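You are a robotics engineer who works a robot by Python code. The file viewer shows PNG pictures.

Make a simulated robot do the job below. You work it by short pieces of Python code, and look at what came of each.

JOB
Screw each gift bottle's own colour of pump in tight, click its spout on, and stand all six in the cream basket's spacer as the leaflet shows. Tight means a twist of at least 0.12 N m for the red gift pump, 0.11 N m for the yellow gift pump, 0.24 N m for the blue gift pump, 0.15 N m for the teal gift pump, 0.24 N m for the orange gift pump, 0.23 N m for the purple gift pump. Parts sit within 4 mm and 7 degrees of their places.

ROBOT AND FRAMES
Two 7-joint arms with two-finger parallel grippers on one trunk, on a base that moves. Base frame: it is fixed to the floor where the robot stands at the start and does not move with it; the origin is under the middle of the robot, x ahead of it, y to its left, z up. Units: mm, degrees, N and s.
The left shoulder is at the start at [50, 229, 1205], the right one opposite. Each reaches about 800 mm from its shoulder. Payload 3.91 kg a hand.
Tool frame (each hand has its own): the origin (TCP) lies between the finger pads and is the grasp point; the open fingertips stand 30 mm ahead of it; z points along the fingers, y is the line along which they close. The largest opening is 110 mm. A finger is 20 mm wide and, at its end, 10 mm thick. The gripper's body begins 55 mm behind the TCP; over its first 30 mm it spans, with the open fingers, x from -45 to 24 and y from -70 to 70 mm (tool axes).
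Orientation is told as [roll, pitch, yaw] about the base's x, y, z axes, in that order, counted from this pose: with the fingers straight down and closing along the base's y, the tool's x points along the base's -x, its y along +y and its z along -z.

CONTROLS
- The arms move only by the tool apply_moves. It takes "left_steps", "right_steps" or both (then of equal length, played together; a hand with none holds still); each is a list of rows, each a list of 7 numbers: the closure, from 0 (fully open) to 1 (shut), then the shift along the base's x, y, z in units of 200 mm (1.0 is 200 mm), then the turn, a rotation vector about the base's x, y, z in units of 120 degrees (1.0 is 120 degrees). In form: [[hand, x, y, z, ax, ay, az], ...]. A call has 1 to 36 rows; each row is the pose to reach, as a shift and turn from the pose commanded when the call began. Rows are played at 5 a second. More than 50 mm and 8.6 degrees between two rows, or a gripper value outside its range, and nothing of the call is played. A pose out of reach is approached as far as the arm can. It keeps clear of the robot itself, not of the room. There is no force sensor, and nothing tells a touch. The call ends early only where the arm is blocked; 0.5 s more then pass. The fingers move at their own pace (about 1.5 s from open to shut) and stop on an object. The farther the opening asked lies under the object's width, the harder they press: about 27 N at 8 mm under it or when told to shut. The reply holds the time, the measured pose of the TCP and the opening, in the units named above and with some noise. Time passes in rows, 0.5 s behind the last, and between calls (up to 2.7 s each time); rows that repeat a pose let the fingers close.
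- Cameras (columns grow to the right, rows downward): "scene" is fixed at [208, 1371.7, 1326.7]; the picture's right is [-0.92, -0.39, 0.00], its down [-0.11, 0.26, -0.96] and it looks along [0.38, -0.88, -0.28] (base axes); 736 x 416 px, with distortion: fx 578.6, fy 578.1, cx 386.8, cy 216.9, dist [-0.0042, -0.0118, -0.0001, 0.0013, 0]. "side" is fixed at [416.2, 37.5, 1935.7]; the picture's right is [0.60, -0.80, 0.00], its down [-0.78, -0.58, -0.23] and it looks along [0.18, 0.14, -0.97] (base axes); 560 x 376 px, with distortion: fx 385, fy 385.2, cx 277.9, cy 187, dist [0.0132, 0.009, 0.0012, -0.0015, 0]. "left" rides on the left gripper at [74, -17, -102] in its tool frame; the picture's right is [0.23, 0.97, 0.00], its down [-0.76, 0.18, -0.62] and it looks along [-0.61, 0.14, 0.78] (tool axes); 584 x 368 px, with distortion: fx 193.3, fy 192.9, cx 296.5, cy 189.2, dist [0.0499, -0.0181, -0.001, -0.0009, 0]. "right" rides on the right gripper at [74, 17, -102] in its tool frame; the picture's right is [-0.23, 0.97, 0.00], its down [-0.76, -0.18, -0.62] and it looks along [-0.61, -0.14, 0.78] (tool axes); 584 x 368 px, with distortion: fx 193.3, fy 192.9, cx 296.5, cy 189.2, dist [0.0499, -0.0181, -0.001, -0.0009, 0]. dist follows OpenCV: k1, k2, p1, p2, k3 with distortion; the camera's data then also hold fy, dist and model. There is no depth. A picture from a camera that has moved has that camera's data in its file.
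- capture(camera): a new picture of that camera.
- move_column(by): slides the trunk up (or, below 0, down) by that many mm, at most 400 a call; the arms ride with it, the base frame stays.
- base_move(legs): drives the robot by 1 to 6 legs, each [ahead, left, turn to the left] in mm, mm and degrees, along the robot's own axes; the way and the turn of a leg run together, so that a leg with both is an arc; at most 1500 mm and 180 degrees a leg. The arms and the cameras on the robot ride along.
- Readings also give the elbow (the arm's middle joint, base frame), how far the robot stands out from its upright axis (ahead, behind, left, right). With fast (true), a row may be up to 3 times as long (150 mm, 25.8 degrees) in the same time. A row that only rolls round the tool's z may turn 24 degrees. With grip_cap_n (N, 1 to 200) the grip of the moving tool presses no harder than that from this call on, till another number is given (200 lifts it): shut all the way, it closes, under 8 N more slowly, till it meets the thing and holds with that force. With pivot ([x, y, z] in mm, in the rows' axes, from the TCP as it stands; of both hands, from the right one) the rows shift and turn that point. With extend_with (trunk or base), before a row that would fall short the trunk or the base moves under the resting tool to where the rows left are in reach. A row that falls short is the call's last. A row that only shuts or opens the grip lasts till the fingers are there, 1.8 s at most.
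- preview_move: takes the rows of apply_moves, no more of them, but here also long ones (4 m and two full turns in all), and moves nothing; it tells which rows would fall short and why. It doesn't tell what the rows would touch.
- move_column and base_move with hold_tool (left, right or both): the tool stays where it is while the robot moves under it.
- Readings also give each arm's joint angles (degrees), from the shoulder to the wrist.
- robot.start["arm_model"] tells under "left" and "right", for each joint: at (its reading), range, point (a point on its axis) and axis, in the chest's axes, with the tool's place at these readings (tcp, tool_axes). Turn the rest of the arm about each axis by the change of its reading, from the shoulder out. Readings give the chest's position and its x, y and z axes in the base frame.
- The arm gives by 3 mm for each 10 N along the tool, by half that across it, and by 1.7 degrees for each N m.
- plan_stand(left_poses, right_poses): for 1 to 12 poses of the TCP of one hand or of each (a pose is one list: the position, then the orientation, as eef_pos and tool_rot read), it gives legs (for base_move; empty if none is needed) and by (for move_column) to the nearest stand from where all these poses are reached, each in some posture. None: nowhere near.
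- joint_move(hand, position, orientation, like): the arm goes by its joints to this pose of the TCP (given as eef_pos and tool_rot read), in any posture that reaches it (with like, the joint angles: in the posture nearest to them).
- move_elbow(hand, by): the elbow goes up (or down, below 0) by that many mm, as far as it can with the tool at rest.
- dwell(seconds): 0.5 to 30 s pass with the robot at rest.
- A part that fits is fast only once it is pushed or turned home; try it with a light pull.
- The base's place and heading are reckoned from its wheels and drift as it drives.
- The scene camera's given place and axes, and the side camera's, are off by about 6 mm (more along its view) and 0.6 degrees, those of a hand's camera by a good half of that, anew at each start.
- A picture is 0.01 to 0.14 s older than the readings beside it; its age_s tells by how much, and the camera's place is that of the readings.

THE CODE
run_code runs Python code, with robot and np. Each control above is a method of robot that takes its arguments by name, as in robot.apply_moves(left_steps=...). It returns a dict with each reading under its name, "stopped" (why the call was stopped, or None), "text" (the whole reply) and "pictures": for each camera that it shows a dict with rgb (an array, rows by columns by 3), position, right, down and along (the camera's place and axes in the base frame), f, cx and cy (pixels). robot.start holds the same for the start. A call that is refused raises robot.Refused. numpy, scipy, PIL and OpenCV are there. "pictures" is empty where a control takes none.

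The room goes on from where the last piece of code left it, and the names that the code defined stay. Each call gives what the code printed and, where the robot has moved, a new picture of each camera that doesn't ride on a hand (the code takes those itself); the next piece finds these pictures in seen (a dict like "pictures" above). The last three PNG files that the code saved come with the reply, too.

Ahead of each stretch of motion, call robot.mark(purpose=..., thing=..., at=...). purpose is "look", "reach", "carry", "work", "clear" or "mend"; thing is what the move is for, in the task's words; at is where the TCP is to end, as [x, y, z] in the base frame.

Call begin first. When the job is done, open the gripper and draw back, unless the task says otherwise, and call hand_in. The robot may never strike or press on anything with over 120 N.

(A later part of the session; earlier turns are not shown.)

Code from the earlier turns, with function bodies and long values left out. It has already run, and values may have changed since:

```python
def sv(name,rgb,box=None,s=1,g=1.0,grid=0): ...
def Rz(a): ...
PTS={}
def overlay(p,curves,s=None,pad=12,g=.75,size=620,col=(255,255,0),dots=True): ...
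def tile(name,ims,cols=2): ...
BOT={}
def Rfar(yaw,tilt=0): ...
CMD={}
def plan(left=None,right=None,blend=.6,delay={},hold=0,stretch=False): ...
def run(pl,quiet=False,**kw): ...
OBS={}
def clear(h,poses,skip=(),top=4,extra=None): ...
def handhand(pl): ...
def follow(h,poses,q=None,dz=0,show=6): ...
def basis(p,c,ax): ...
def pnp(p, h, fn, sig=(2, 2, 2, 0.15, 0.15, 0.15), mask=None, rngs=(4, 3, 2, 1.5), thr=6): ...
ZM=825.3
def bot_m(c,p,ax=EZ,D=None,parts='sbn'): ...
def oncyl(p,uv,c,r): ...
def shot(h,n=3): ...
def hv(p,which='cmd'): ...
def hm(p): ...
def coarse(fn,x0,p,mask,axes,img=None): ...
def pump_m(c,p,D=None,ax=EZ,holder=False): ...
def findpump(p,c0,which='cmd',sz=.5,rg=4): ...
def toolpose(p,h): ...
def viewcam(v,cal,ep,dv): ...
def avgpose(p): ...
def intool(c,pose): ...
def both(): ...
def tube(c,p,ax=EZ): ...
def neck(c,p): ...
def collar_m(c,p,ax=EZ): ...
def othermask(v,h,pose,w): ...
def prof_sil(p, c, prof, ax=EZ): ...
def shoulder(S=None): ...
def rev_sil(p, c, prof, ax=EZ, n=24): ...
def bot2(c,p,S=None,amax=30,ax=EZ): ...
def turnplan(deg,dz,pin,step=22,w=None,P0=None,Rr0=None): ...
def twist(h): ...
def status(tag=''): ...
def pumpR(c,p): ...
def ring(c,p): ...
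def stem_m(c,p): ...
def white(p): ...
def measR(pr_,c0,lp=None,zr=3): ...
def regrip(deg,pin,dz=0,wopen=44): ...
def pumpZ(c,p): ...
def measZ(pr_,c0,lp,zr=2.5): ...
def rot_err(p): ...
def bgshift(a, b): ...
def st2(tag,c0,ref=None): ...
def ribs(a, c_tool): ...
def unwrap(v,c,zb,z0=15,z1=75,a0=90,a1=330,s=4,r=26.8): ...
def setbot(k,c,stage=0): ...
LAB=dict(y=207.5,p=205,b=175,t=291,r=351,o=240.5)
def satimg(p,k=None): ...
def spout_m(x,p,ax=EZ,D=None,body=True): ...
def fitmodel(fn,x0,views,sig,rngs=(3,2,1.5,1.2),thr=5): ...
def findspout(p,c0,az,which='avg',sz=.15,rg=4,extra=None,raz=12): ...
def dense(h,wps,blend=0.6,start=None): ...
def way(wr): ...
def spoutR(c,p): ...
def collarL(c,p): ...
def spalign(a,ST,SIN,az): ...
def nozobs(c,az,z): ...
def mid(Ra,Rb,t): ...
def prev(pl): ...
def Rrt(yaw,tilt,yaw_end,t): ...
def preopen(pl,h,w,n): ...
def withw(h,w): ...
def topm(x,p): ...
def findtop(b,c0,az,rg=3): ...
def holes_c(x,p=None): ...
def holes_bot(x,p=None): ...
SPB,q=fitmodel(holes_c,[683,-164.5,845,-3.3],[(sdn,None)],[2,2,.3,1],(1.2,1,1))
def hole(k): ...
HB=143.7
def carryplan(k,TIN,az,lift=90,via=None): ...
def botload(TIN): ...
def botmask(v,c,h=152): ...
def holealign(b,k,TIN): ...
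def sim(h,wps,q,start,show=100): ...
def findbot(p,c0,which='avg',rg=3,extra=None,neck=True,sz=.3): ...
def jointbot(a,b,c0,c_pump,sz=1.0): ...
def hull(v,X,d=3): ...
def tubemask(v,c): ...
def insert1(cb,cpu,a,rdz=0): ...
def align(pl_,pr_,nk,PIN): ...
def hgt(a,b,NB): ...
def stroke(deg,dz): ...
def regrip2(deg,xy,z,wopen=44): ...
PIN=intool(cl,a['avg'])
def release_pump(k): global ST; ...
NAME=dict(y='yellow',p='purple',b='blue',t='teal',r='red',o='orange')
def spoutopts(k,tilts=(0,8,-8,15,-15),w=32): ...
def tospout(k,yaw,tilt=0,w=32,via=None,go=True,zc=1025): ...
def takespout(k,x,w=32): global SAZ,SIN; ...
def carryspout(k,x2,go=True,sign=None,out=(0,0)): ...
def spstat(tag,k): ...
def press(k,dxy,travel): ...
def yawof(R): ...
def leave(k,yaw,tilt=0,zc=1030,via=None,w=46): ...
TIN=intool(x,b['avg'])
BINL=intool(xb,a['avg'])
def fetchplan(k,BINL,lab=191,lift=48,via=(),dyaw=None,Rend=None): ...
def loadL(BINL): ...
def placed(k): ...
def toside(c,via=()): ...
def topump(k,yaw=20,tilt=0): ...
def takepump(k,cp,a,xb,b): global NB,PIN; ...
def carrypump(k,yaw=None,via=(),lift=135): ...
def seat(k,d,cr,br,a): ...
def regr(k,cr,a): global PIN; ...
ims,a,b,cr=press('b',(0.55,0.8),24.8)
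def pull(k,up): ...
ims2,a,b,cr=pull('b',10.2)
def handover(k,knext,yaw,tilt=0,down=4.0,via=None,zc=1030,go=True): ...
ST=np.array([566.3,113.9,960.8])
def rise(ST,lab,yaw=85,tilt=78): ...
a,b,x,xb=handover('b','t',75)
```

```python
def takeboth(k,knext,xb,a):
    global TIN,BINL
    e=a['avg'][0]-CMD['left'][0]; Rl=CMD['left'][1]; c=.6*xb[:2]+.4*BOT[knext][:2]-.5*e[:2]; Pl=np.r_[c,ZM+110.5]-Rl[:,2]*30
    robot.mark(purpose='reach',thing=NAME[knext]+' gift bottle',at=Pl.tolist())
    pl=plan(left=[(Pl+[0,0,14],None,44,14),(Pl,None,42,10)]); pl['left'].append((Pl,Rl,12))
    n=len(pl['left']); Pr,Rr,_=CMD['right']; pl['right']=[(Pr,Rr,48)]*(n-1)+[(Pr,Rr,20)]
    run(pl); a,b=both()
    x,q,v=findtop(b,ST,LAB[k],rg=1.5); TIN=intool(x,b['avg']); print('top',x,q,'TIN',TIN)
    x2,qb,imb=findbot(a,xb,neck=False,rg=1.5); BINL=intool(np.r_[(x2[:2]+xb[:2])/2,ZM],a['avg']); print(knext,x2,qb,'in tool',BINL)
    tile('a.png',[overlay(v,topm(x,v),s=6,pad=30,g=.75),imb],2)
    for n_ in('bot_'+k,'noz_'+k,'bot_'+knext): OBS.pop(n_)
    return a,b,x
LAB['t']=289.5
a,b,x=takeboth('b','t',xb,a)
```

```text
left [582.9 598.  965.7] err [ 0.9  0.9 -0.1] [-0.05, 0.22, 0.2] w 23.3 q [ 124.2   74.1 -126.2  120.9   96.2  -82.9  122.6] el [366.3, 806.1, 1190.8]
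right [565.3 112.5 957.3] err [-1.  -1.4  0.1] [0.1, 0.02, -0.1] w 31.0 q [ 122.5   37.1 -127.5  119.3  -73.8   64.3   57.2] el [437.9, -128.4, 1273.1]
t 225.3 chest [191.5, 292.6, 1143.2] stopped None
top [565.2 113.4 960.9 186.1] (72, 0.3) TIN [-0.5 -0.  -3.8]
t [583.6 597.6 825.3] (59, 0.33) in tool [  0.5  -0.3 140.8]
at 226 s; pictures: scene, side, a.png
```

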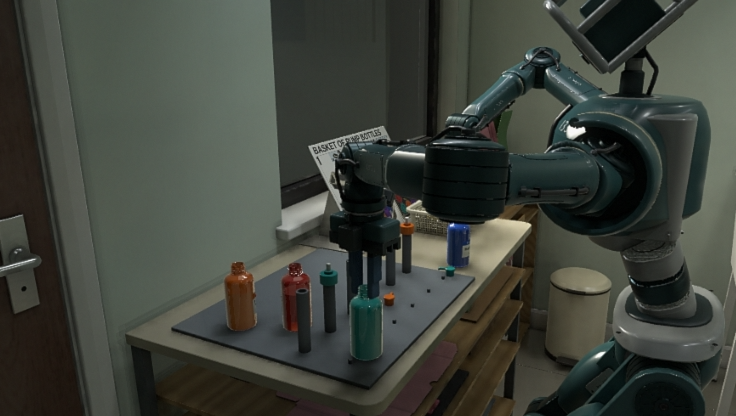

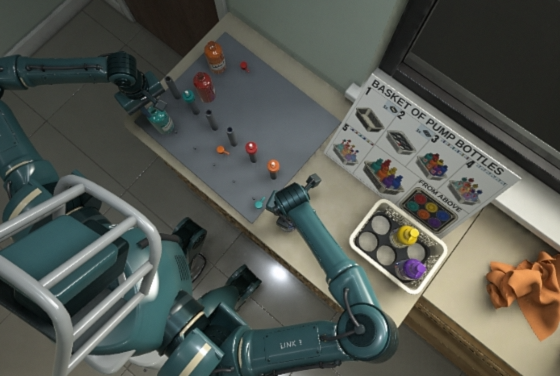

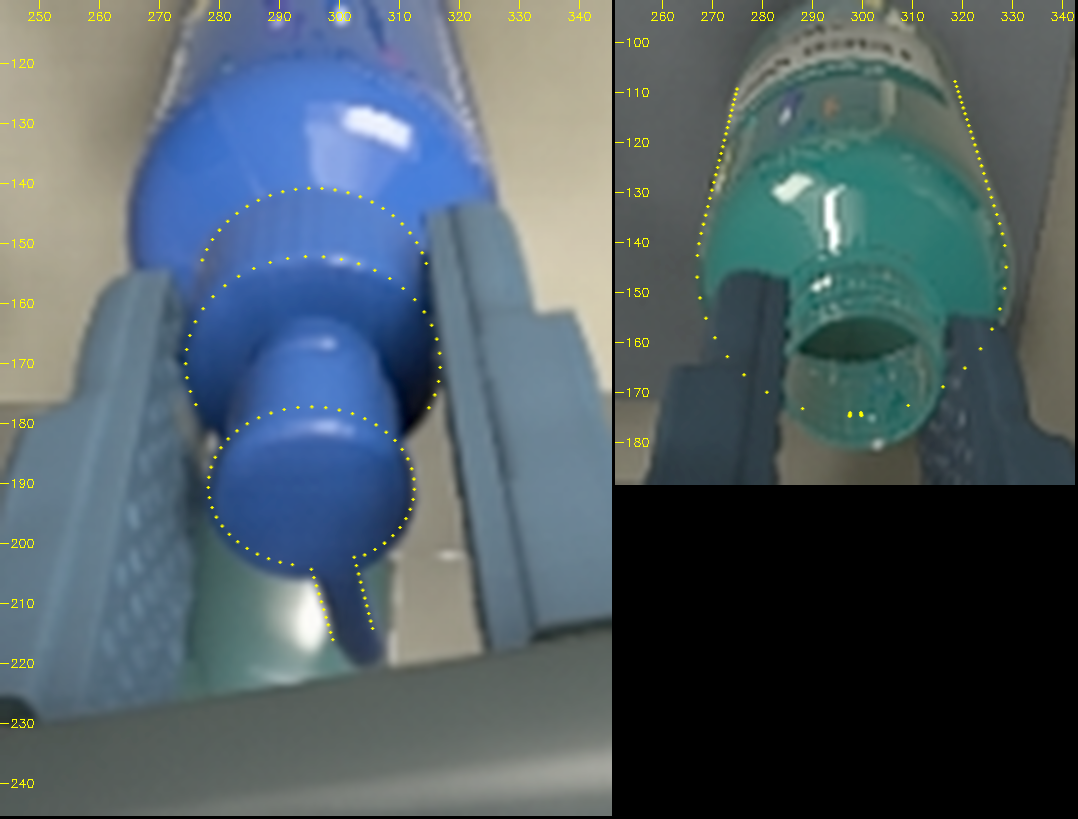

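```python
def carryhigh(k,TIN,az,vias,zc):
    Pr,Rr,_=CMD['right']; Rb=Rz(SPB[3]+180-az)@Rr; H=hole(k); Pb=np.r_[H[:2],SPB[2]+9+HB]-Rb@TIN+[.8,-.3,.6]
    w=[(Pr+[0,0,20],None,None,18),(Pr+[2,-10,75],None,None,38)]+[(np.array(v,float),mid(Rr,Rb,(i+1)/(len(vias)+1))) for i,v in enumerate(vias)]
    w+=[(np.r_[Pb[:2],zc],Rb),(np.r_[Pb[:2],zc-25],None,None,22),(Pb+[0,0,25],None,None,30),(Pb,None,None,16)]
    return w,Pb,Rb
wr,Pb,Rb=carryhigh('b',TIN,187.5,[(615,-40,1120),(665,-140,1132)],1130)
wl,Pt,dyaw=fetchplan('t',BINL,lab=190,via=[(577,430),(572,270)])
pl=plan(left=wl,right=wr)
clear('right',pl['right'][3:],skip=('table',),extra=botload(TIN),top=5); clear('left',pl['left'][2:],skip=('table',),extra=loadL(BINL),top=5); handhand(pl); prev(pl)
print(Pb,Pt,dyaw); follow('right',pl['right'],show=2);
for P,R,g in pl['right'][6:]: 
    X=P+botload(TIN)@R.T; print(P.round(0),[ (kk,round(float(np.min([np.hypot(np.maximum(np.hypot(X[:,0]-c[0],X[:,1]-c[1])-c[2],0),np.maximum(X[:,2]-c[3],0)).min() for c in OBS[kk]])),1)) for kk in('bot_y','bot_p','noz_y','basket')])
```

```text
right clearance [('bot_y', (7.4, 'load', 16)), ('bot_p', (8.0, 'load', 16)), ('basket', (17.5, 'load', 16)), ('noz_y', (21.2, 'load', 7)), ('noz_p', (42.6, 'load', 8))]
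left clearance [('sp_t', (25.3, 'load', 11)), ('sp_o', (29.6, 'load', 5)), ('pump_o', (41.1, 'load', 9)), ('pump_r', (44.4, 'load', 7)), ('hold_o', (46.4, 'load', 9))]
hand-hand (255.4, 19)
20 rows: every row is in reach
[ 711.3 -227.   994.5] [568.6 110.1 958.1] -99.5
  0 [566. 114. 960.] [ 120.   39. -124.  119.  -76.   68.   58.] 0.0 elbow [ 439. -135. 1260.]
  2 [ 568.  108. 1005.] [ 122.   42. -118.  118.  -71.   75.   55.] 0.0 elbow [ 424. -146. 1267.]
  4 [ 584.   57. 1061.] [ 128.   49. -116.  113.  -66.   84.   45.] 0.0 elbow [ 389. -172. 1272.]
  6 [ 608.  -17. 1105.] [ 133.   54. -119.  102.  -65.   93.   32.] 0.0 elbow [ 361. -188. 1273.]
  8 [ 642.  -95. 1127.] [ 133.   54. -122.   85.  -66.   97.   18.] 0.0 elbow [ 361. -189. 1271.]
  10 [ 683. -174. 1131.] [ 128.   50. -122.   63.  -68.   99.    3.] 0.0 elbow [ 387. -176. 1267.]
  12 [ 711. -226. 1114.] [ 119.   44. -121.   42.  -69.   99.   -9.] 0.0 elbow [ 424. -155. 1251.]
  14 [ 711. -227. 1058.] [ 115.   48. -120.   49.  -70.   93.   -6.] 0.0 elbow [ 417. -171. 1228.]
  16 [ 711. -227. 1008.] [ 110.   50. -119.   52.  -72.   87.   -4.] 0.0 elbow [ 415. -179. 1206.]
  18 [ 711. -227.  995.] [ 108.   51. -118.   53.  -73.   86.   -4.] 0.0 elbow [ 415. -181. 1199.]
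  19 [ 711. -227.  995.] [ 108.   51. -118.   53.  -73.   86.   -4.] 0.0 elbow [ 414. -181. 1199.]
[ 608.  -17. 1105.] [('bot_y', 138.3), ('bot_p', 165.0), ('noz_y', 135.9), ('basket', 77.2)]
[ 623.  -55. 1120.] [('bot_y', 105.1), ('bot_p', 131.8), ('noz_y', 95.6), ('basket', 91.8)]
[ 642.  -95. 1127.] [('bot_y', 63.9), ('bot_p', 91.9), ('noz_y', 53.8), ('basket', 97.9)]
[ 662. -134. 1130.] [('bot_y', 28.4), ('bot_p', 55.4), ('noz_y', 21.9), ('basket', 104.2)]
[ 683. -174. 1131.] [('bot_y', 17.7), ('bot_p', 28.4), ('noz_y', 21.2), ('basket', 112.1)]
[ 702. -210. 1129.] [('bot_y', 17.0), ('bot_p', 22.5), ('noz_y', 23.8), ('basket', 103.5)]
[ 711. -226. 1114.] [('bot_y', 22.5), ('bot_p', 23.5), ('noz_y', 32.3), ('basket', 87.6)]
[ 711. -227. 1088.] [('bot_y', 18.6), ('bot_p', 19.2), ('noz_y', 33.0), ('basket', 62.0)]
[ 711. -227. 1058.] [('bot_y', 8.4), ('bot_p', 9.0), ('noz_y', 33.0), ('basket', 34.0)]
[ 711. -227. 1029.] [('bot_y', 7.4), ('bot_p', 8.0), ('noz_y', 33.0), ('basket', 17.5)]
[ 711. -227. 1008.] [('bot_y', 7.4), ('bot_p', 8.0), ('noz_y', 33.0), ('basket', 17.5)]
[ 711. -227.  997.] [('bot_y', 7.4), ('bot_p', 8.0), ('noz_y', 33.0), ('basket', 17.5)]
[ 711. -227.  995.] [('bot_y', 7.4), ('bot_p', 8.0), ('noz_y', 33.0), ('basket', 17.5)]
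[ 711. -227.  995.] [('bot_y', 7.4), ('bot_p', 8.0), ('noz_y', 33.0), ('basket', 17.5)]
at 229 s; pictures: scene, side
```

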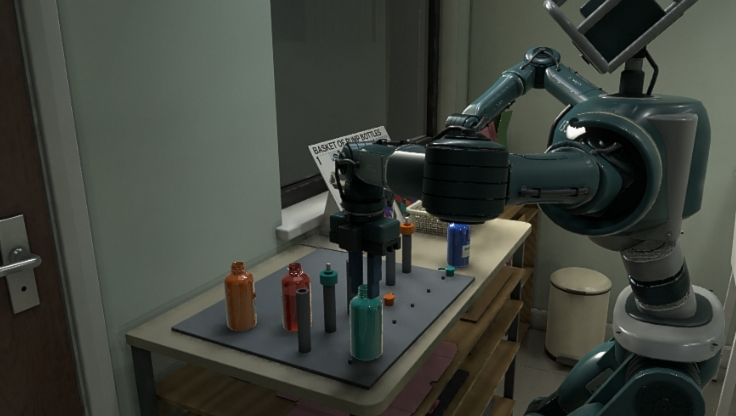

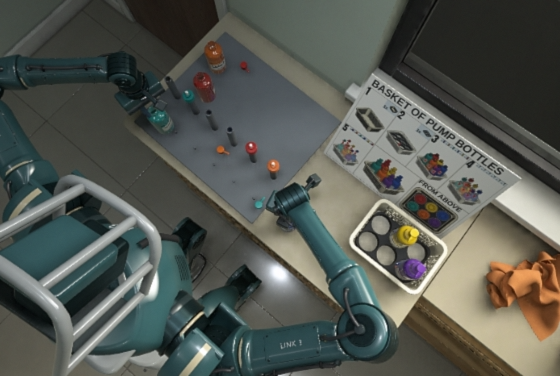

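```python
ZT=815.7; wl,Pt,dyaw=fetchplan('t',BINL,lab=190,via=[(577,430),(572,270)]); ZT=817.3
pl=plan(left=wl,right=wr)
robot.mark(purpose='carry',thing='blue gift bottle (right hand), teal gift bottle (left hand)',at=Pb.tolist())
run(pl); LAB['t']+=dyaw
a,b=both()
H,bb,im=holealign(b,'b',TIN)
xb,qb,imb=findbot(a,a['avg'][0]+a['avg'][1]@BINL,neck=False,sz=1,rg=1.5); print('teal',xb,qb,'in tool',intool(xb,a['avg']),'track',a['avg'][0]-CMD['left'][0])
tile('a.png',[im,imb],2)
```

```text
left [567.3 110.5 958.4] err [-1.3  0.4  1.9] [-0.06, 0.36, 0.1] w 23.3 q [ 101.9  -13.7 -102.5   73.8  105.9  -78.8   64.1] el [541.2, 405.2, 1199.7]
right [ 711.  -227.6  994.2] err [-0.3 -0.6 -0.3] [-0.1, 0.1, -0.09] w 31.0 q [ 110.3   49.5 -123.9   52.4  -68.6   84.1   -4.4] el [416.0, -178.6, 1209.3]
t 234.0 chest [192.2, 291.9, 1144.2] stopped None
spacer [ 682.5 -163.7  845.3   -3. ] (57, 0.23) hole [ 709.7 -226.2  845.3] base [ 710.7 -227.   854.4] fit [ 710.7 -226.6] (53, 0.16) offset [-1.   0.4] track err [ 0.2  0.2 -0.2]
teal [566.  110.1 817.4] (60, 0.21) in tool [  1.2  -0.5 140.9] track [-0.6  0.1  1.8]
at 235 s; pictures: scene, side, a.png
```

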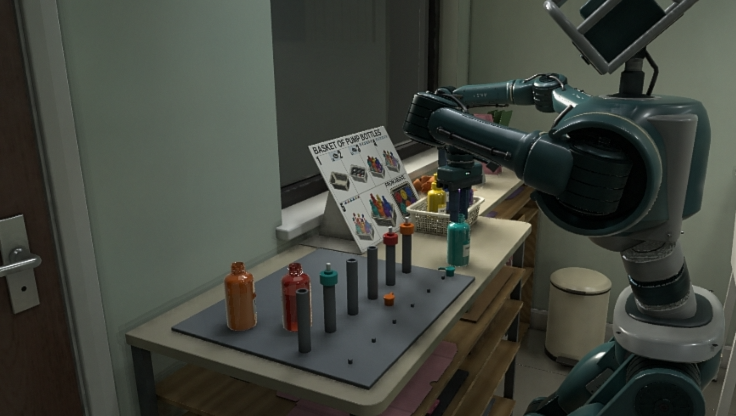

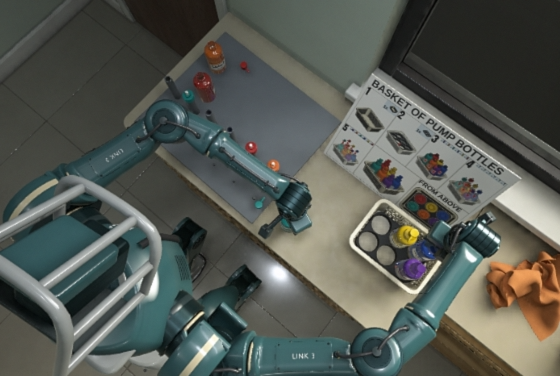

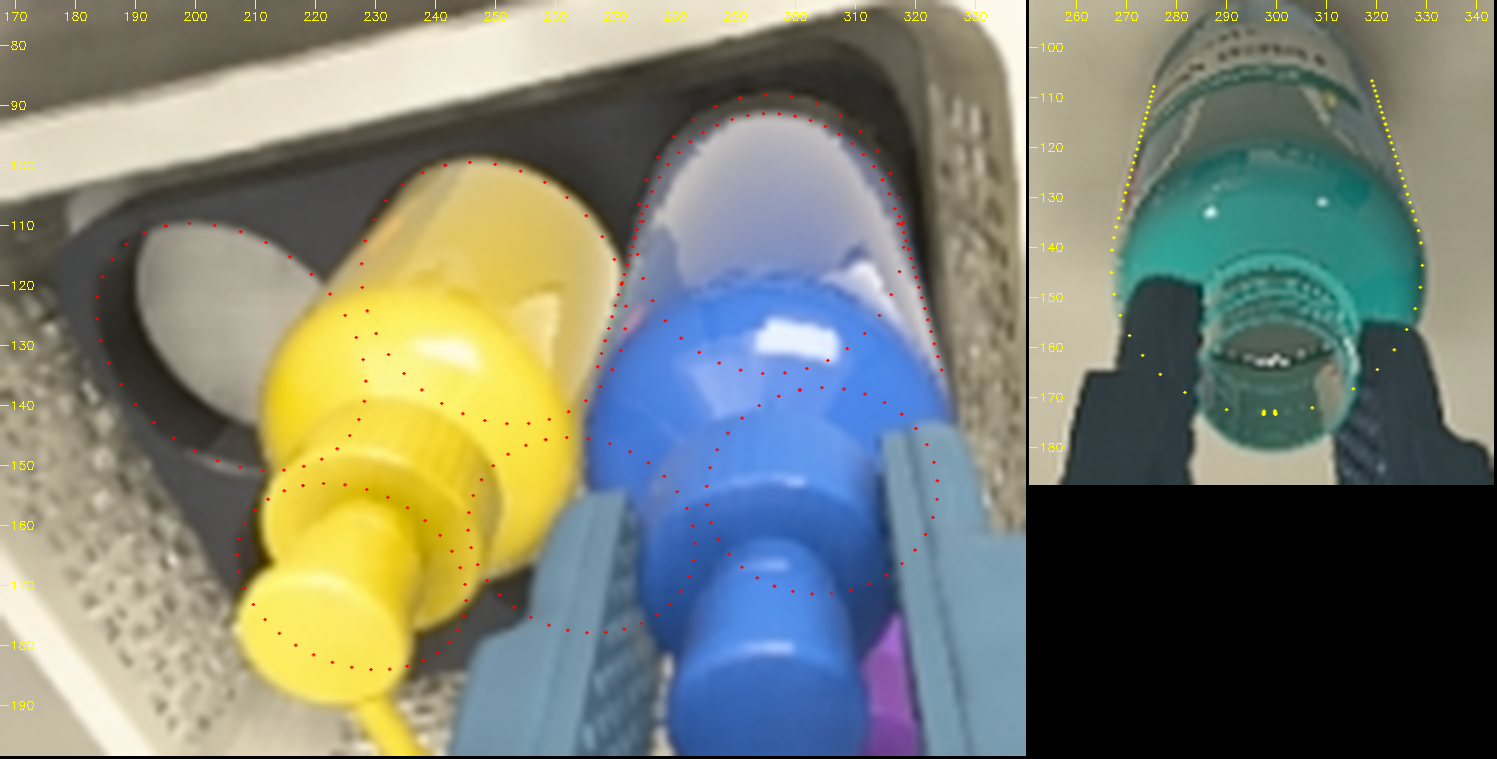

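```python
def lower(k,H,bb):
    Pr=CMD['right'][0].copy(); d=np.r_[(H[:2]-bb[:2])*.85,0]; dz=820.2-bb[2]
    robot.mark(purpose='carry',thing=NAME[k]+' gift bottle',at=(Pr+d+[0,0,dz]).tolist())
    run(plan(right=[(Pr+d+[0,0,-3],None,None,4),(Pr+d+[0,0,-14],None,None,8),(Pr+d+[0,0,dz+6],None,None,12),(Pr+d+[0,0,dz],None,None,6)],blend=.4))
    b=shot('right'); b['avg']=avgpose(b); print('R',b['avg'][0]-CMD['right'][0],rot_err(b))
    x,q,v=findtop(b,b['avg'][0]+b['avg'][1]@TIN,177,rg=.75); print(x,q,intool(x,b['avg']))
    tile('a.png',[overlay(v,topm(x,v)+holes_c(SPB),s=4,pad=15,g=.75,col=(255,0,0))],1)
lower('b',H,bb)
placed('b'); NB=np.array([567.0,110.2,817.4]); setbot('t',NB,0)
def nextplan(k,yaw=20,tilt=0):
    sav={h:list(CMD[h]) for h in CMD}; withw('left',42); withw('right',42)
    wr,Ps=toside(NB); wr[0]=(wr[0][0]+[0,0,8],None,None,28); wl,Pg,Rg=topump(k,yaw,tilt); pl=plan(left=wl,right=wr)
    clear('left',pl['left']); clear('right',pl['right'],top=7); clear('right',pl['right'][1:8],top=5); handhand(pl); clear('left',[(Pg,Rg,46)])
    follow('left',pl['left'],show=30); follow('right',pl['right'],show=30)
    for h in sav: CMD[h]=sav[h]
    return pl,Ps
pl,Ps=nextplan('t')
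```

```text
right [ 708.9 -226.   959.4] err [-1.5  0.7 -0.9] [-0.1, 0.1, -0.09] w 31.0 q [ 106.8   50.2 -123.8   53.8  -69.    80.3   -3.7] el [413.4, -181.1, 1193.9]
t 236.6 chest [192.1, 292.0, 1144.2] stopped None
R [-0.8  0.9 -0.6] [-0.1  0.1 -0.1]
[ 708.8 -225.8  963.7  176.6] (81, 0.57) [-0.9  0.1 -4. ]
left clearance [('bot_t', (7.5, 'finger', 0)), ('pump_t', (23.4, 'finger', 14)), ('hold_t', (34.4, 'finger', 14)), ('pump_r', (36.7, 'finger', 7))]
right clearance [('bot_b', (5.2, 'finger', 0)), ('bot_t', (11.0, 'finger', 20)), ('basket', (13.3, 'body', 20)), ('bot_y', (13.5, 'finger', 0)), ('noz_b', (17.9, 'finger', 1)), ('noz_y', (21.8, 'finger', 0)), ('bot_p', (33.4, 'finger', 0))]
right clearance [('bot_b', (7.7, 'finger', 0)), ('bot_y', (15.2, 'finger', 0)), ('noz_b', (17.9, 'finger', 0)), ('noz_y', (22.7, 'finger', 5)), ('bot_p', (34.5, 'finger', 3))]
hand-hand (254.7, 0)
left clearance [('pump_t', (7.3, 'finger', 0)), ('hold_t', (12.6, 'finger', 0)), ('bot_r', (26.5, 'finger', 0)), ('hold_y', (34.0, 'finger', 0))]
  0 [569. 110. 960.] [ 101.  -14. -101.   74.  104.  -80.   64.] 0.0 elbow [ 543.  406. 1198.]
  20 [677. 550. 998.] [ 111.   56. -110.  100.  101.  -85.   66.] 0.0 elbow [ 454.  751. 1208.]
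  0 [ 710. -227.  964.] [ 106.   51. -120.   54.  -71.   82.   -4.] 0.0 elbow [ 415. -182. 1192.]
  20 [567. 105. 890.] [  67.   67. -102.  103.   -6.   47. -120.] 0.0 elbow [ 336. -224. 1085.]
at 237 s; pictures: scene, side, a.png
```

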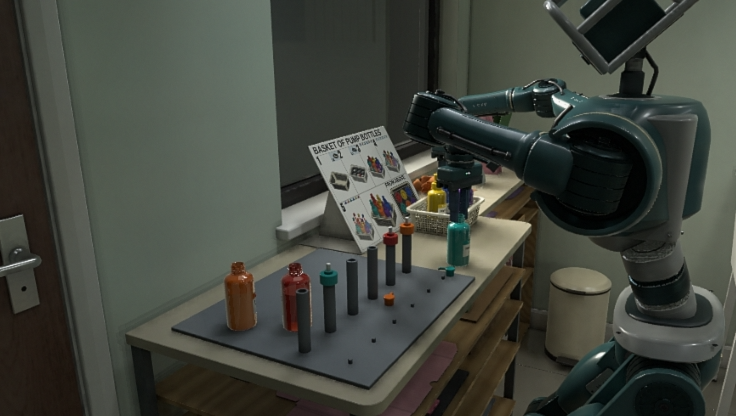

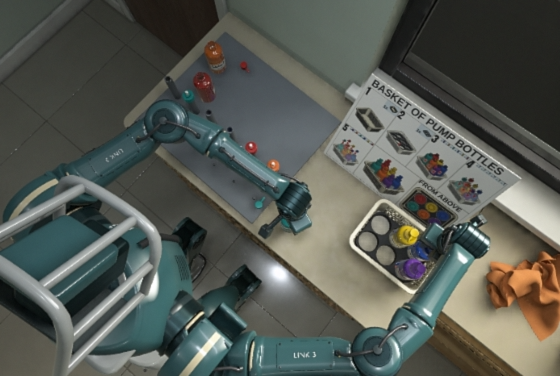

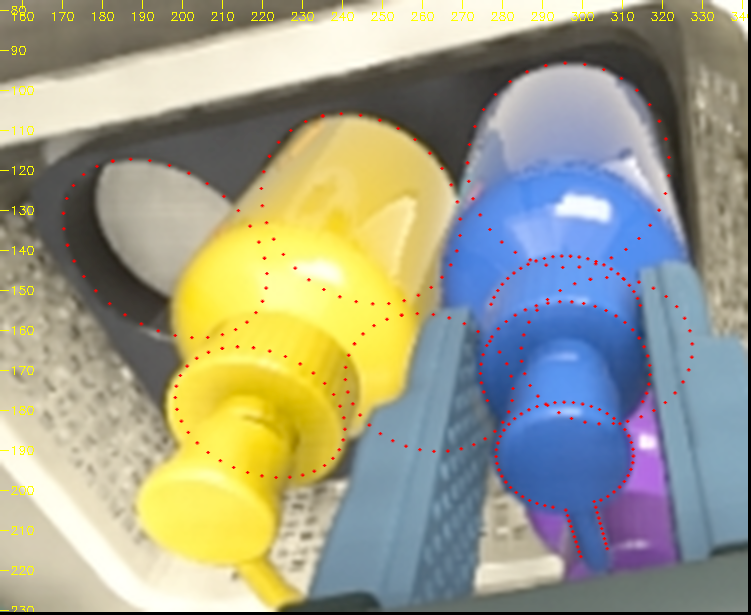

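```python
def nextgo(kprev,k,settle=0,yaw=20,tilt=0):
    robot.mark(purpose='clear',thing=NAME[kprev]+' gift bottle, '+NAME[k]+' gift bottle',at=(CMD['right'][0]+[0,0,55]).tolist())
    rows={h:[(CMD[h][0],CMD[h][1],42)] for h in('left','right')}
    if settle:
        P=CMD['right'][0]-[0,0,settle]; rows={'left':[tuple(CMD['left'])]+rows['left'],'right':[(P,CMD['right'][1],20),(P,CMD['right'][1],42)]}
    run(rows,quiet=True)
    wr,Ps=toside(NB); wr[0]=(wr[0][0]+[0,0,8+settle],None,None,28); wl,Pg,Rg=topump(k,yaw,tilt); pl=plan(left=wl,right=wr)
    robot.mark(purpose='reach',thing=NAME[k]+' gift bottle (right hand), '+NAME[k]+' gift pump (left hand)',at=Ps.tolist())
    run(pl); a,b=both()
    cp,q,vl=findpump(a,PTS['stem_'+k],'avg',sz=.3); print('pump',cp,q,'BA',PTS['stem_'+k],'track',a['avg'][0]-CMD['left'][0])
    xb,qb,imb=findbot(b,NB,sz=1); print('bottle',xb,qb,'in tool',intool(xb,b['avg']),'track',b['avg'][0]-CMD['right'][0])
    tile('a.png',[overlay(vl,pump_m(cp,vl),s=8,pad=25,g=.7),imb,unwrap(hv(b,'avg'),xb,xb[2],a0=180,a1=330)],2); return a,b,cp,xb
a,b,cp,xb=nextgo('b','t',settle=1.2)
```

```text
left [677.  549.4 997.7] err [-0.5 -0.7  0. ] [-0.12, -0.26, -0.0] w 49.4 q [ 112.7   55.2 -112.3   99.8  101.9  -84.3   65.4] el [453.1, 749.3, 1209.6]
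right [565.7 105.1 890.6] err [-0.8  0.4  0.2] [-0.01, -0.08, 0.01] w 75.5 q [  67.1   66.6 -102.3  102.5   -6.1   47.1 -120.1] el [334.0, -222.4, 1082.3]
t 243.4 chest [191.2, 292.5, 1143.6] stopped None
pump [677.1 550.2 957.6] (90, 0.28) BA [677.5 550.1 957.5] track [ 0.6 -0.9 -0.4]
bottle [565.3 110.3 817.7] (59, 0.35) in tool [-69.7  -1.3  20.5] track [-0.4 -0.1 -0.3]
at 244 s; pictures: scene, side, a.png
```

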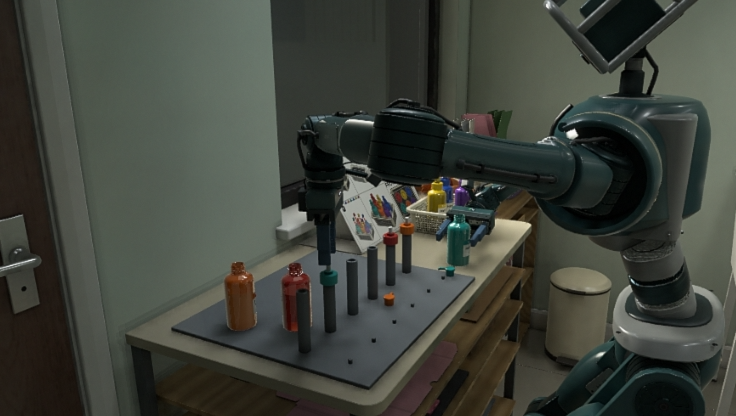

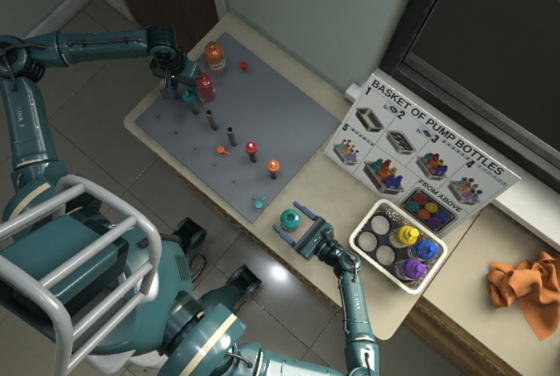

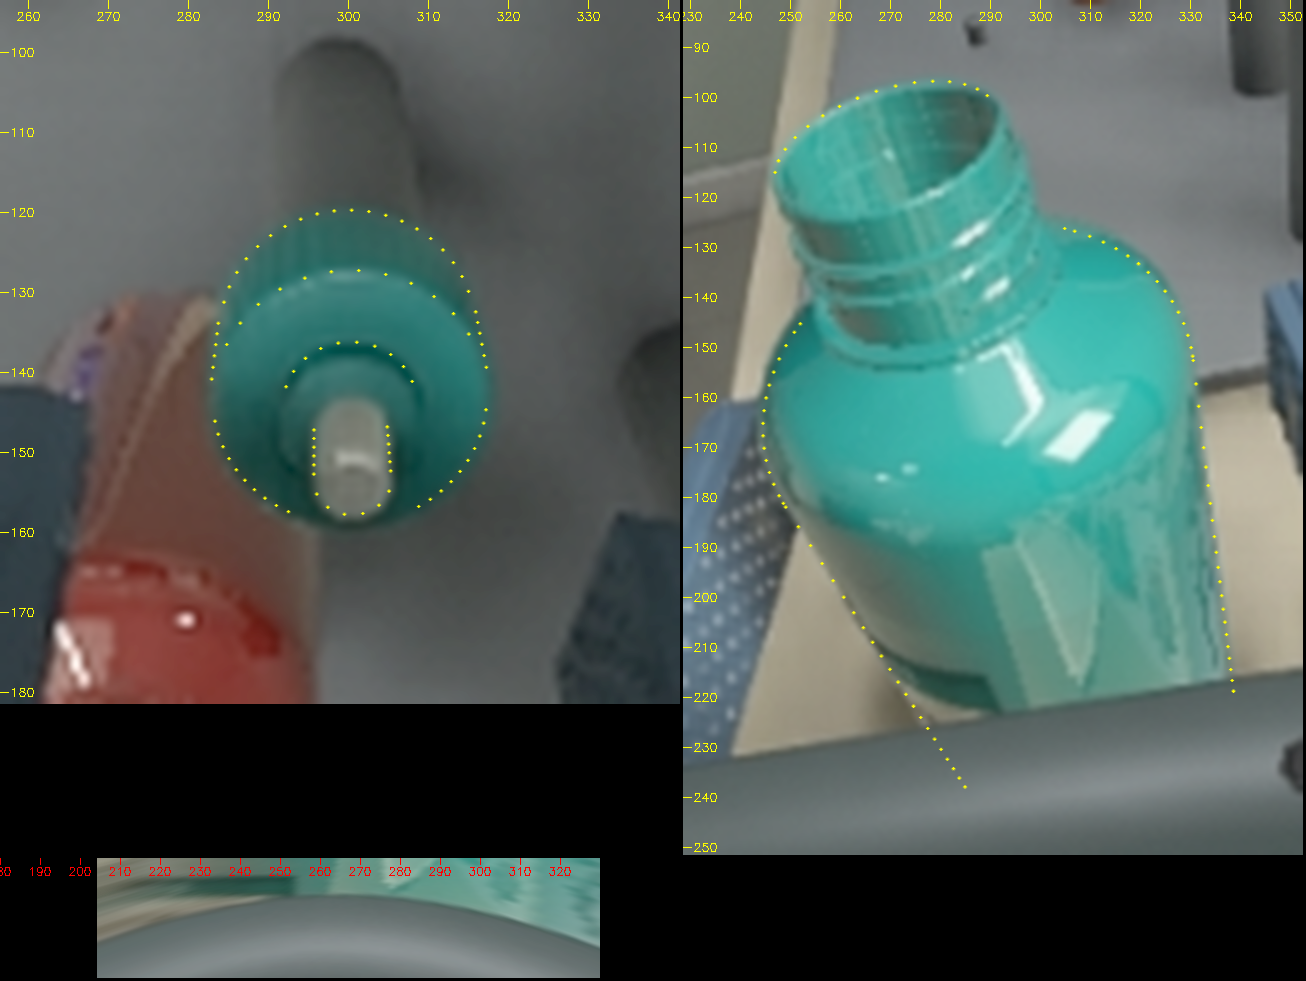

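```python
LAB['t']=190.3
a,b=takepump('t',cp,a,xb,b); pl,Pt=carrypump('t'); print(Pt)
```

```text
left [676.7 550.2 952.8] err [-0.2 -0.5 -1.1] [-0.12, -0.26, -0.0] w 31.3 q [ 108.3   55.5 -114.9  100.7   98.3  -78.4   66.1] el [459.0, 747.1, 1197.3]
right [563.4 104.4 890.1] err [-2.1 -0.4 -0.3] [-0.0, -0.04, 0.1] w 52.2 q [  66.5   66.4 -102.3  102.4   -6.    46.9 -120.7] el [335.6, -226.6, 1087.0]
t 246.7 chest [191.8, 292.2, 1146.8] stopped None
pump [677.5 550.4 957.6] (62, 0.18) PIN [-0.3  0.  -5.3]
bottle [564.1 109.6 818. ] (32, 0.33) in tool [-69.1  -0.1  20. ] track [-1.9 -0.3 -0.7]
left clearance [('bot_t', (10.4, 'load', 13)), ('hold_t', (32.9, 'load', 0)), ('hold_p', (36.3, 'load', 2)), ('pump_r', (40.4, 'load', 5)), ('hold_b', (41.1, 'load', 4))]
hand-hand (67.3, 18)
19 rows: every row is in reach
[[676.9, 550.7, 956.3], [676.9, 550.7, 970.2], [676.9, 550.7, 1000.2], [676.9, 550.7, 1035.4], [676.9, 550.6, 1069.4], [674.1, 539.8, 1093.1], [664.7, 503.2, 1096.5], [654.0, 461.5, 1096.1]]
[ 563.8  109.4 1075.1]
at 250 s; pictures: scene, side, a.png
```

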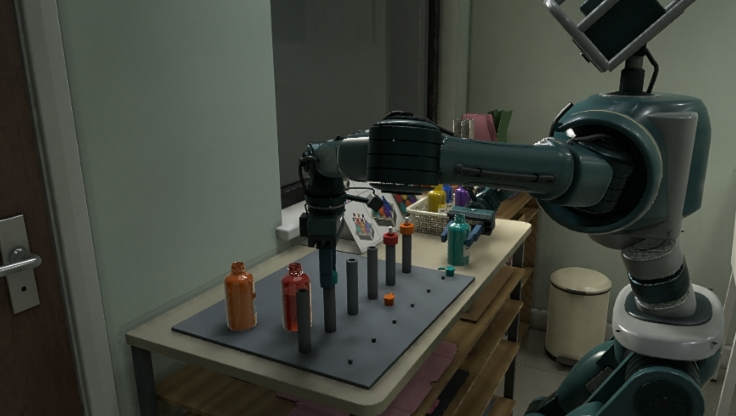

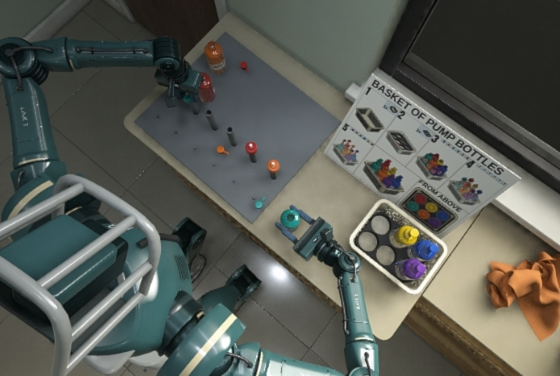

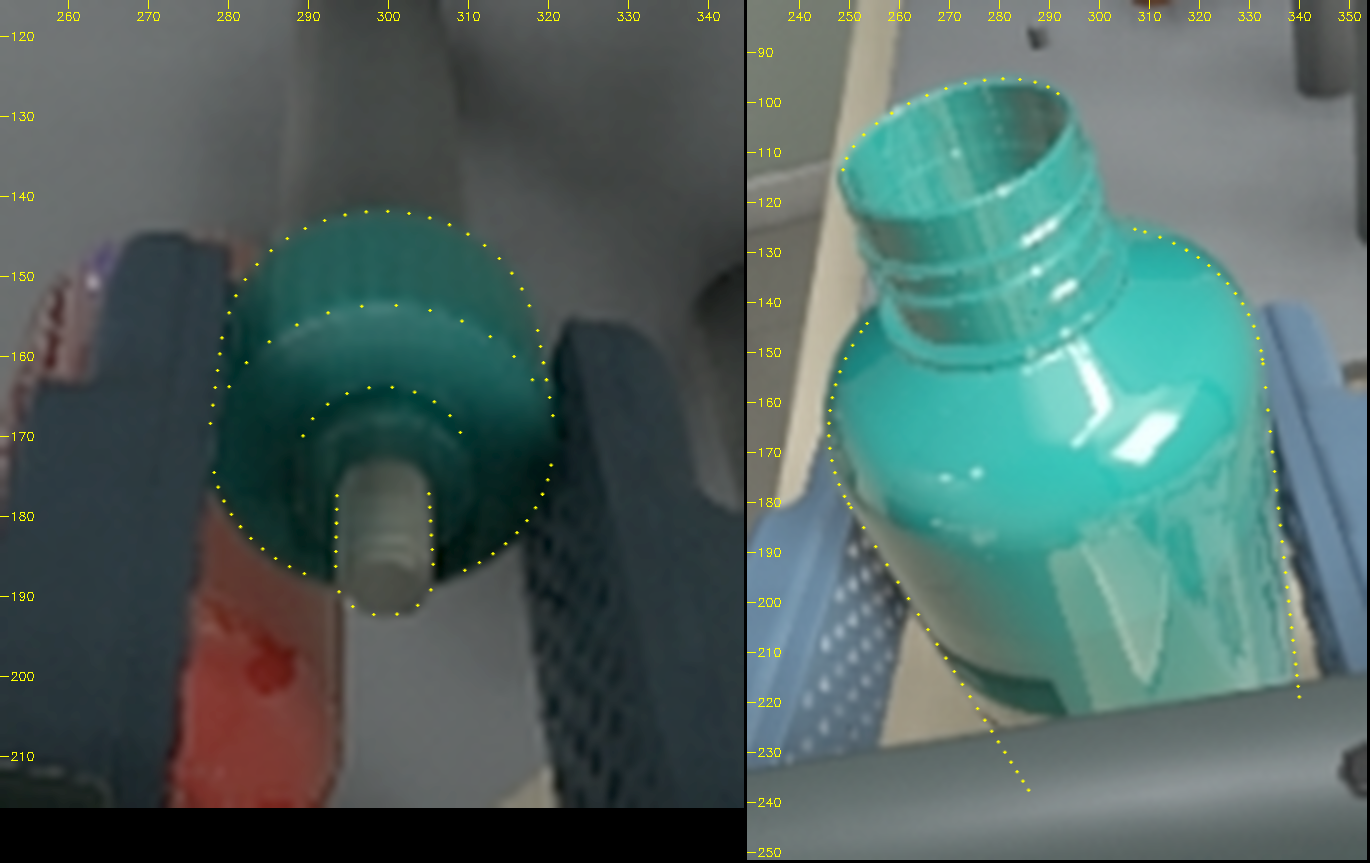

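```python
def overneck(k,pl,Pt):
    robot.mark(purpose='carry',thing=NAME[k]+' gift pump',at=Pt.tolist())
    run(pl); a,b=both()
    cpu,q,vl=findpump(a,a['avg'][0]+a['avg'][1]@PIN,'avg',sz=.3,rg=1.6); print('pump',cpu,q,intool(cpu,a['avg']),'track',a['avg'][0]-CMD['left'][0])
    cb,ims=jointbot(a,b,NB,cpu); tile('a.png',ims,2); return a,b,cpu,cb
a,b,cpu,cb=overneck('t',pl,Pt)
```

```text
left [ 566.   108.5 1076.1] err [ 2.2 -0.9  1. ] [0.09, 0.35, -0.0] w 31.3 q [117.5 -14.1 -99.4  69.  121.  -85.6 103.5] el [514.2, 403.7, 1276.7]
t 254.2 chest [191.2, 292.1, 1145.2] stopped None
pump [ 566.   108.8 1081.1] (58, 0.36) [-0.3  0.  -5.4] track [ 1.9 -0.8  0.7]
left sees [568.  110.6 818. ] (60, 0.28) right sees [564.1 110.6 817.8] (45, 0.26) joint [563.9 109.7 818.1] (103, 0.52)
at 255 s; pictures: scene, side, a.png
```

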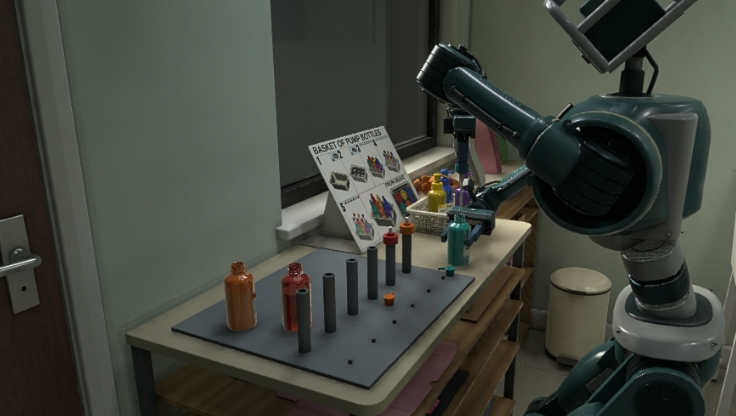

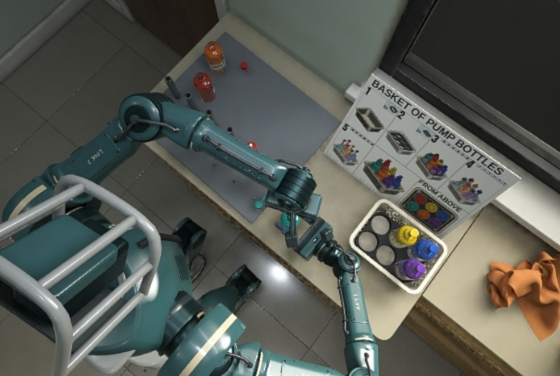

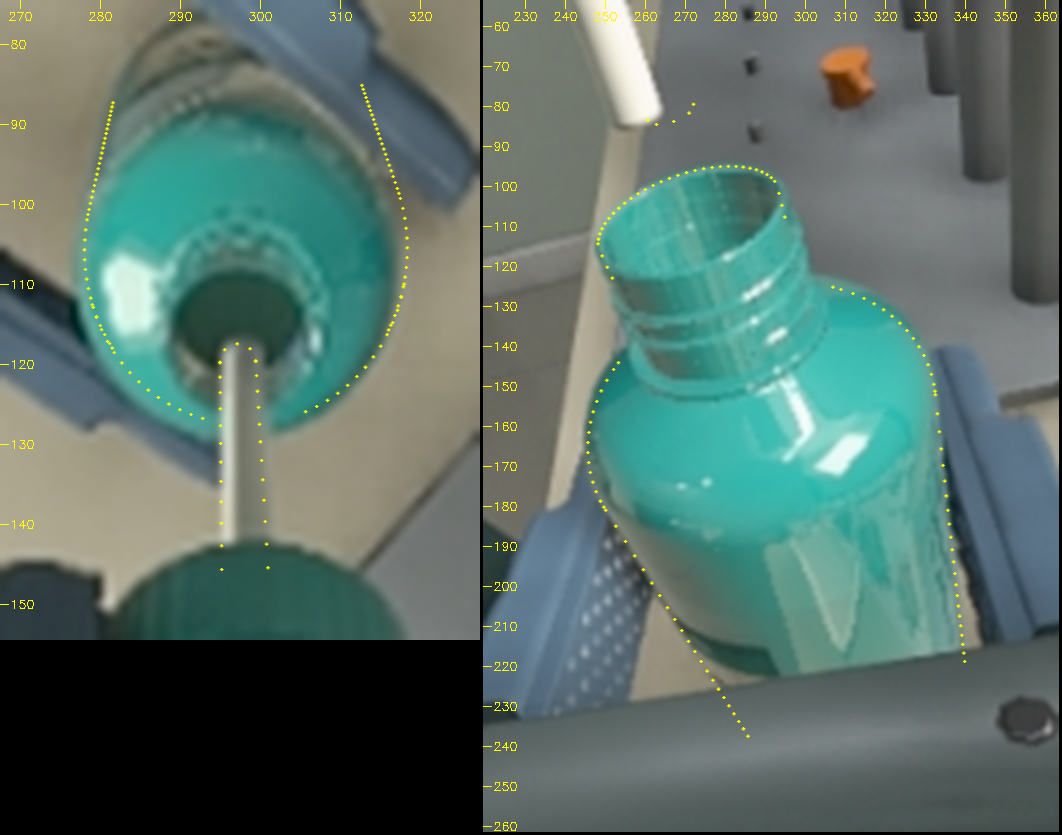

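```python
NB=np.array([564.4,110.0,818.0]); e=a['avg'][0]-CMD['left'][0]
tgt=np.r_[cpu[:2]+[1.5,1.2]-.5*e[:2],818.0]
robot.mark(purpose='carry',thing='teal gift pump',at=[NB[0],NB[1],NB[2]+160])
insert1(tgt,cpu,a); a,b=both(); d,cr,br,ims=align(a,b,NB,PIN); tile('a.png',ims,2)
```

```text
left [564.4 110.7 976. ] err [-0.9  0.1  1. ] [0.09, 0.35, -0.0] w 31.3 q [ 109.7  -15.  -107.9   74.2  115.8  -74.4  106.4] el [530.4, 400.9, 1241.1]
t 257.1 chest [191.2, 292.1, 1145.0] stopped None
R: bottle [563.6 110.1 818.9] (25, 0.38) collar [563.2 110.6 981.9] (22, 0.14) | L: bottle [565.8 109.9 818. ] (48, 0.2) collar [565.3 110.5 981. ] | lateral [0.38, 0.82] prior [-0.9 -0.5] -> move [0.29, -0.73] track [-0.3 -0.2  0.8]
at 258 s; pictures: scene, side, a.png
```

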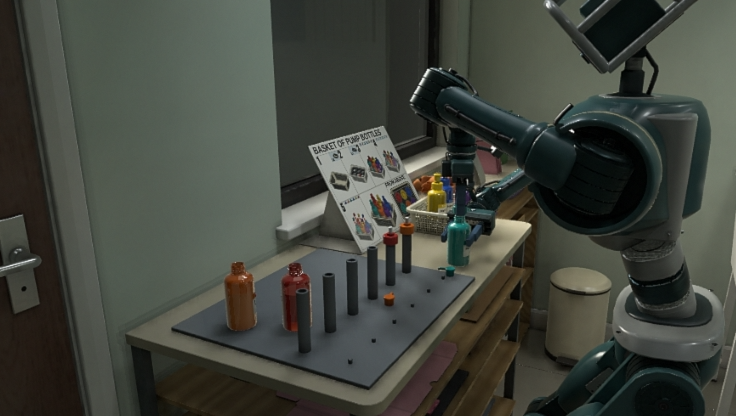

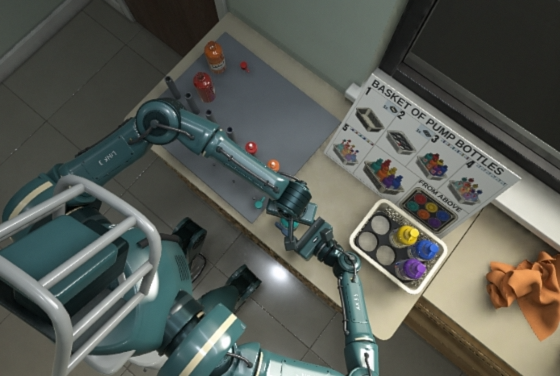

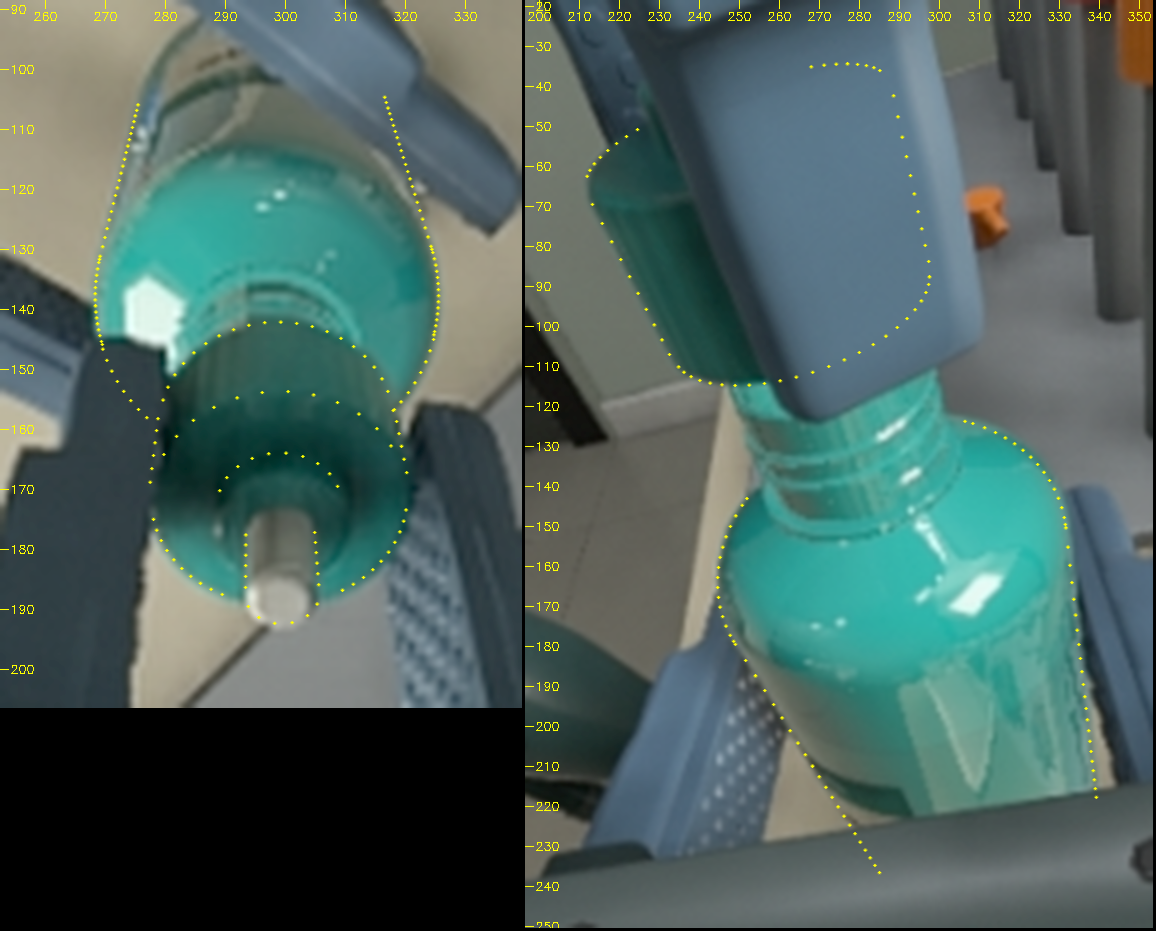

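```python
cr2=cr.copy(); cr2[2]+=.5; br2=br.copy(); br2[2]-=.3
a,b,cr,im=seat('t',d,cr2,br2,a); ims=[im]
h=cr[2]-NB[2]
if 146.5<h<149.8:
    robot.mark(purpose='work',thing='teal gift pump',at=(CMD['left'][0]+[0,0,-2.8]).tolist())
    a,b,cr,im=stroke(262,-2.7); ims.append(im)
tile('a.png',ims,2)
```

```text
stem by left [565.8 109.8 965.9] by right [563.54, 110.01, 966.39] (22, 0.13) height 148.4 | L [-0.  -0.3  2.8] [-0.15, -0.02, 0.13] | R [-2.1 -0.2 -0.7] [-0.07, -0.05, 0.12] J7 106.9 w 31.3 52.2
dz -17.22810297653899
stem by left [565.9 110.3 963.4] by right [566.06, 109.98, 963.87] (51, 0.24) height 145.9 | L [0.  0.3 3.1] [0.19, 0.08, 0.14] | R [-0.2 -0.7 -0. ] [0.22, 0.17, 0.02] J7 -151.7 w 31.3 52.2
at 265 s; pictures: scene, side, a.png
```

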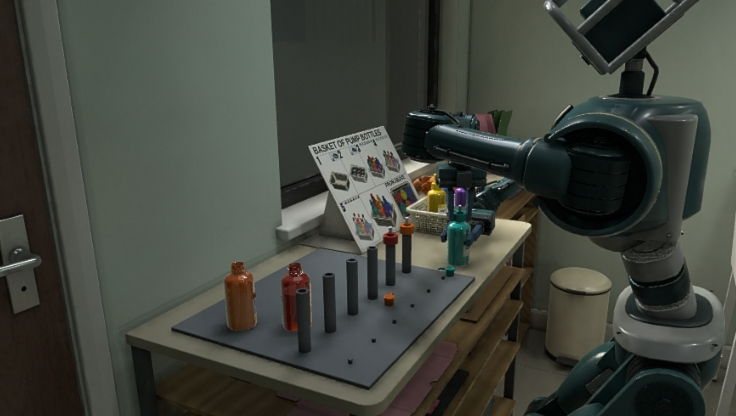

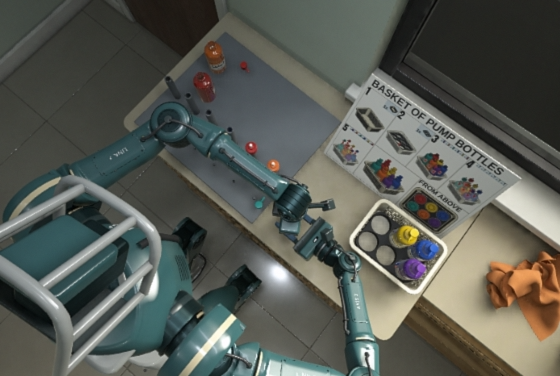

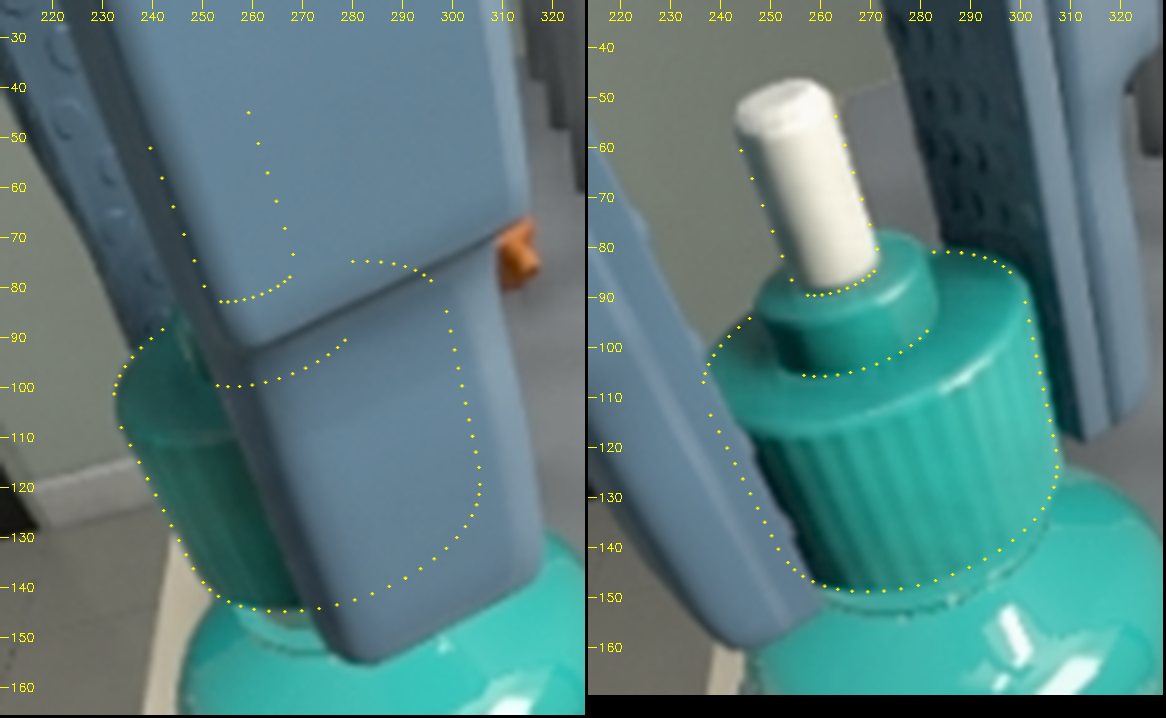

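```python
NB[0]=565.3
a,b,cr=regr('t',cr,a)
def tighten(k,a,b,deg=275):
    eL0=rot_err(a)[2]; eR0=rot_err(b)[2]
    robot.mark(purpose='work',thing=NAME[k]+' gift pump',at=(CMD['left'][0]+[0,0,-2.6]).tolist())
    a,b,cr,im=stroke(deg,-2.6); print('twist L %.2f R %.2f N m'%((rot_err(a)[2]-eL0)/1.7,(rot_err(b)[2]-eR0)/1.7))
    tile('b.png',[im,unwrap(hv(b,'avg'),cr,NB[2],a0=200,a1=330)],1); return a,b,cr
if np.hypot(*PIN[:2])<1.8 and -5<PIN[2]<-2: a,b,cr=tighten('t',a,b)
```

```text
pump [565.4 109.9 963.8] (61, 0.2) PIN [-0.5  0.1 -4. ]
stem by left [565.4 109.9 963.8] by right [565.13, 109.99, 963.63] (41, 0.21) height 145.6 | L [-0.4 -0.6 -0.7] [0.34, -0.03, 0.2] | R [-0.7 -0.5 -0.5] [-0.03, -0.0, -0.02] J7 143.6 w 31.3 52.2
stem by left [567.  109.6 960.4] by right [566.84, 109.99, 960.91] (21, 0.27) height 142.9 | L [ 1.1 -0.9 -1.5] [-0.04, 0.32, 0.24] | R [ 0.2 -0.1 -0.6] [-0.1, 0.01, -0.41] J7 -126.8 w 30.8 52.2
twist L 0.02 R -0.23 N m
at 275 s; pictures: scene, side, a.png, b.png
```

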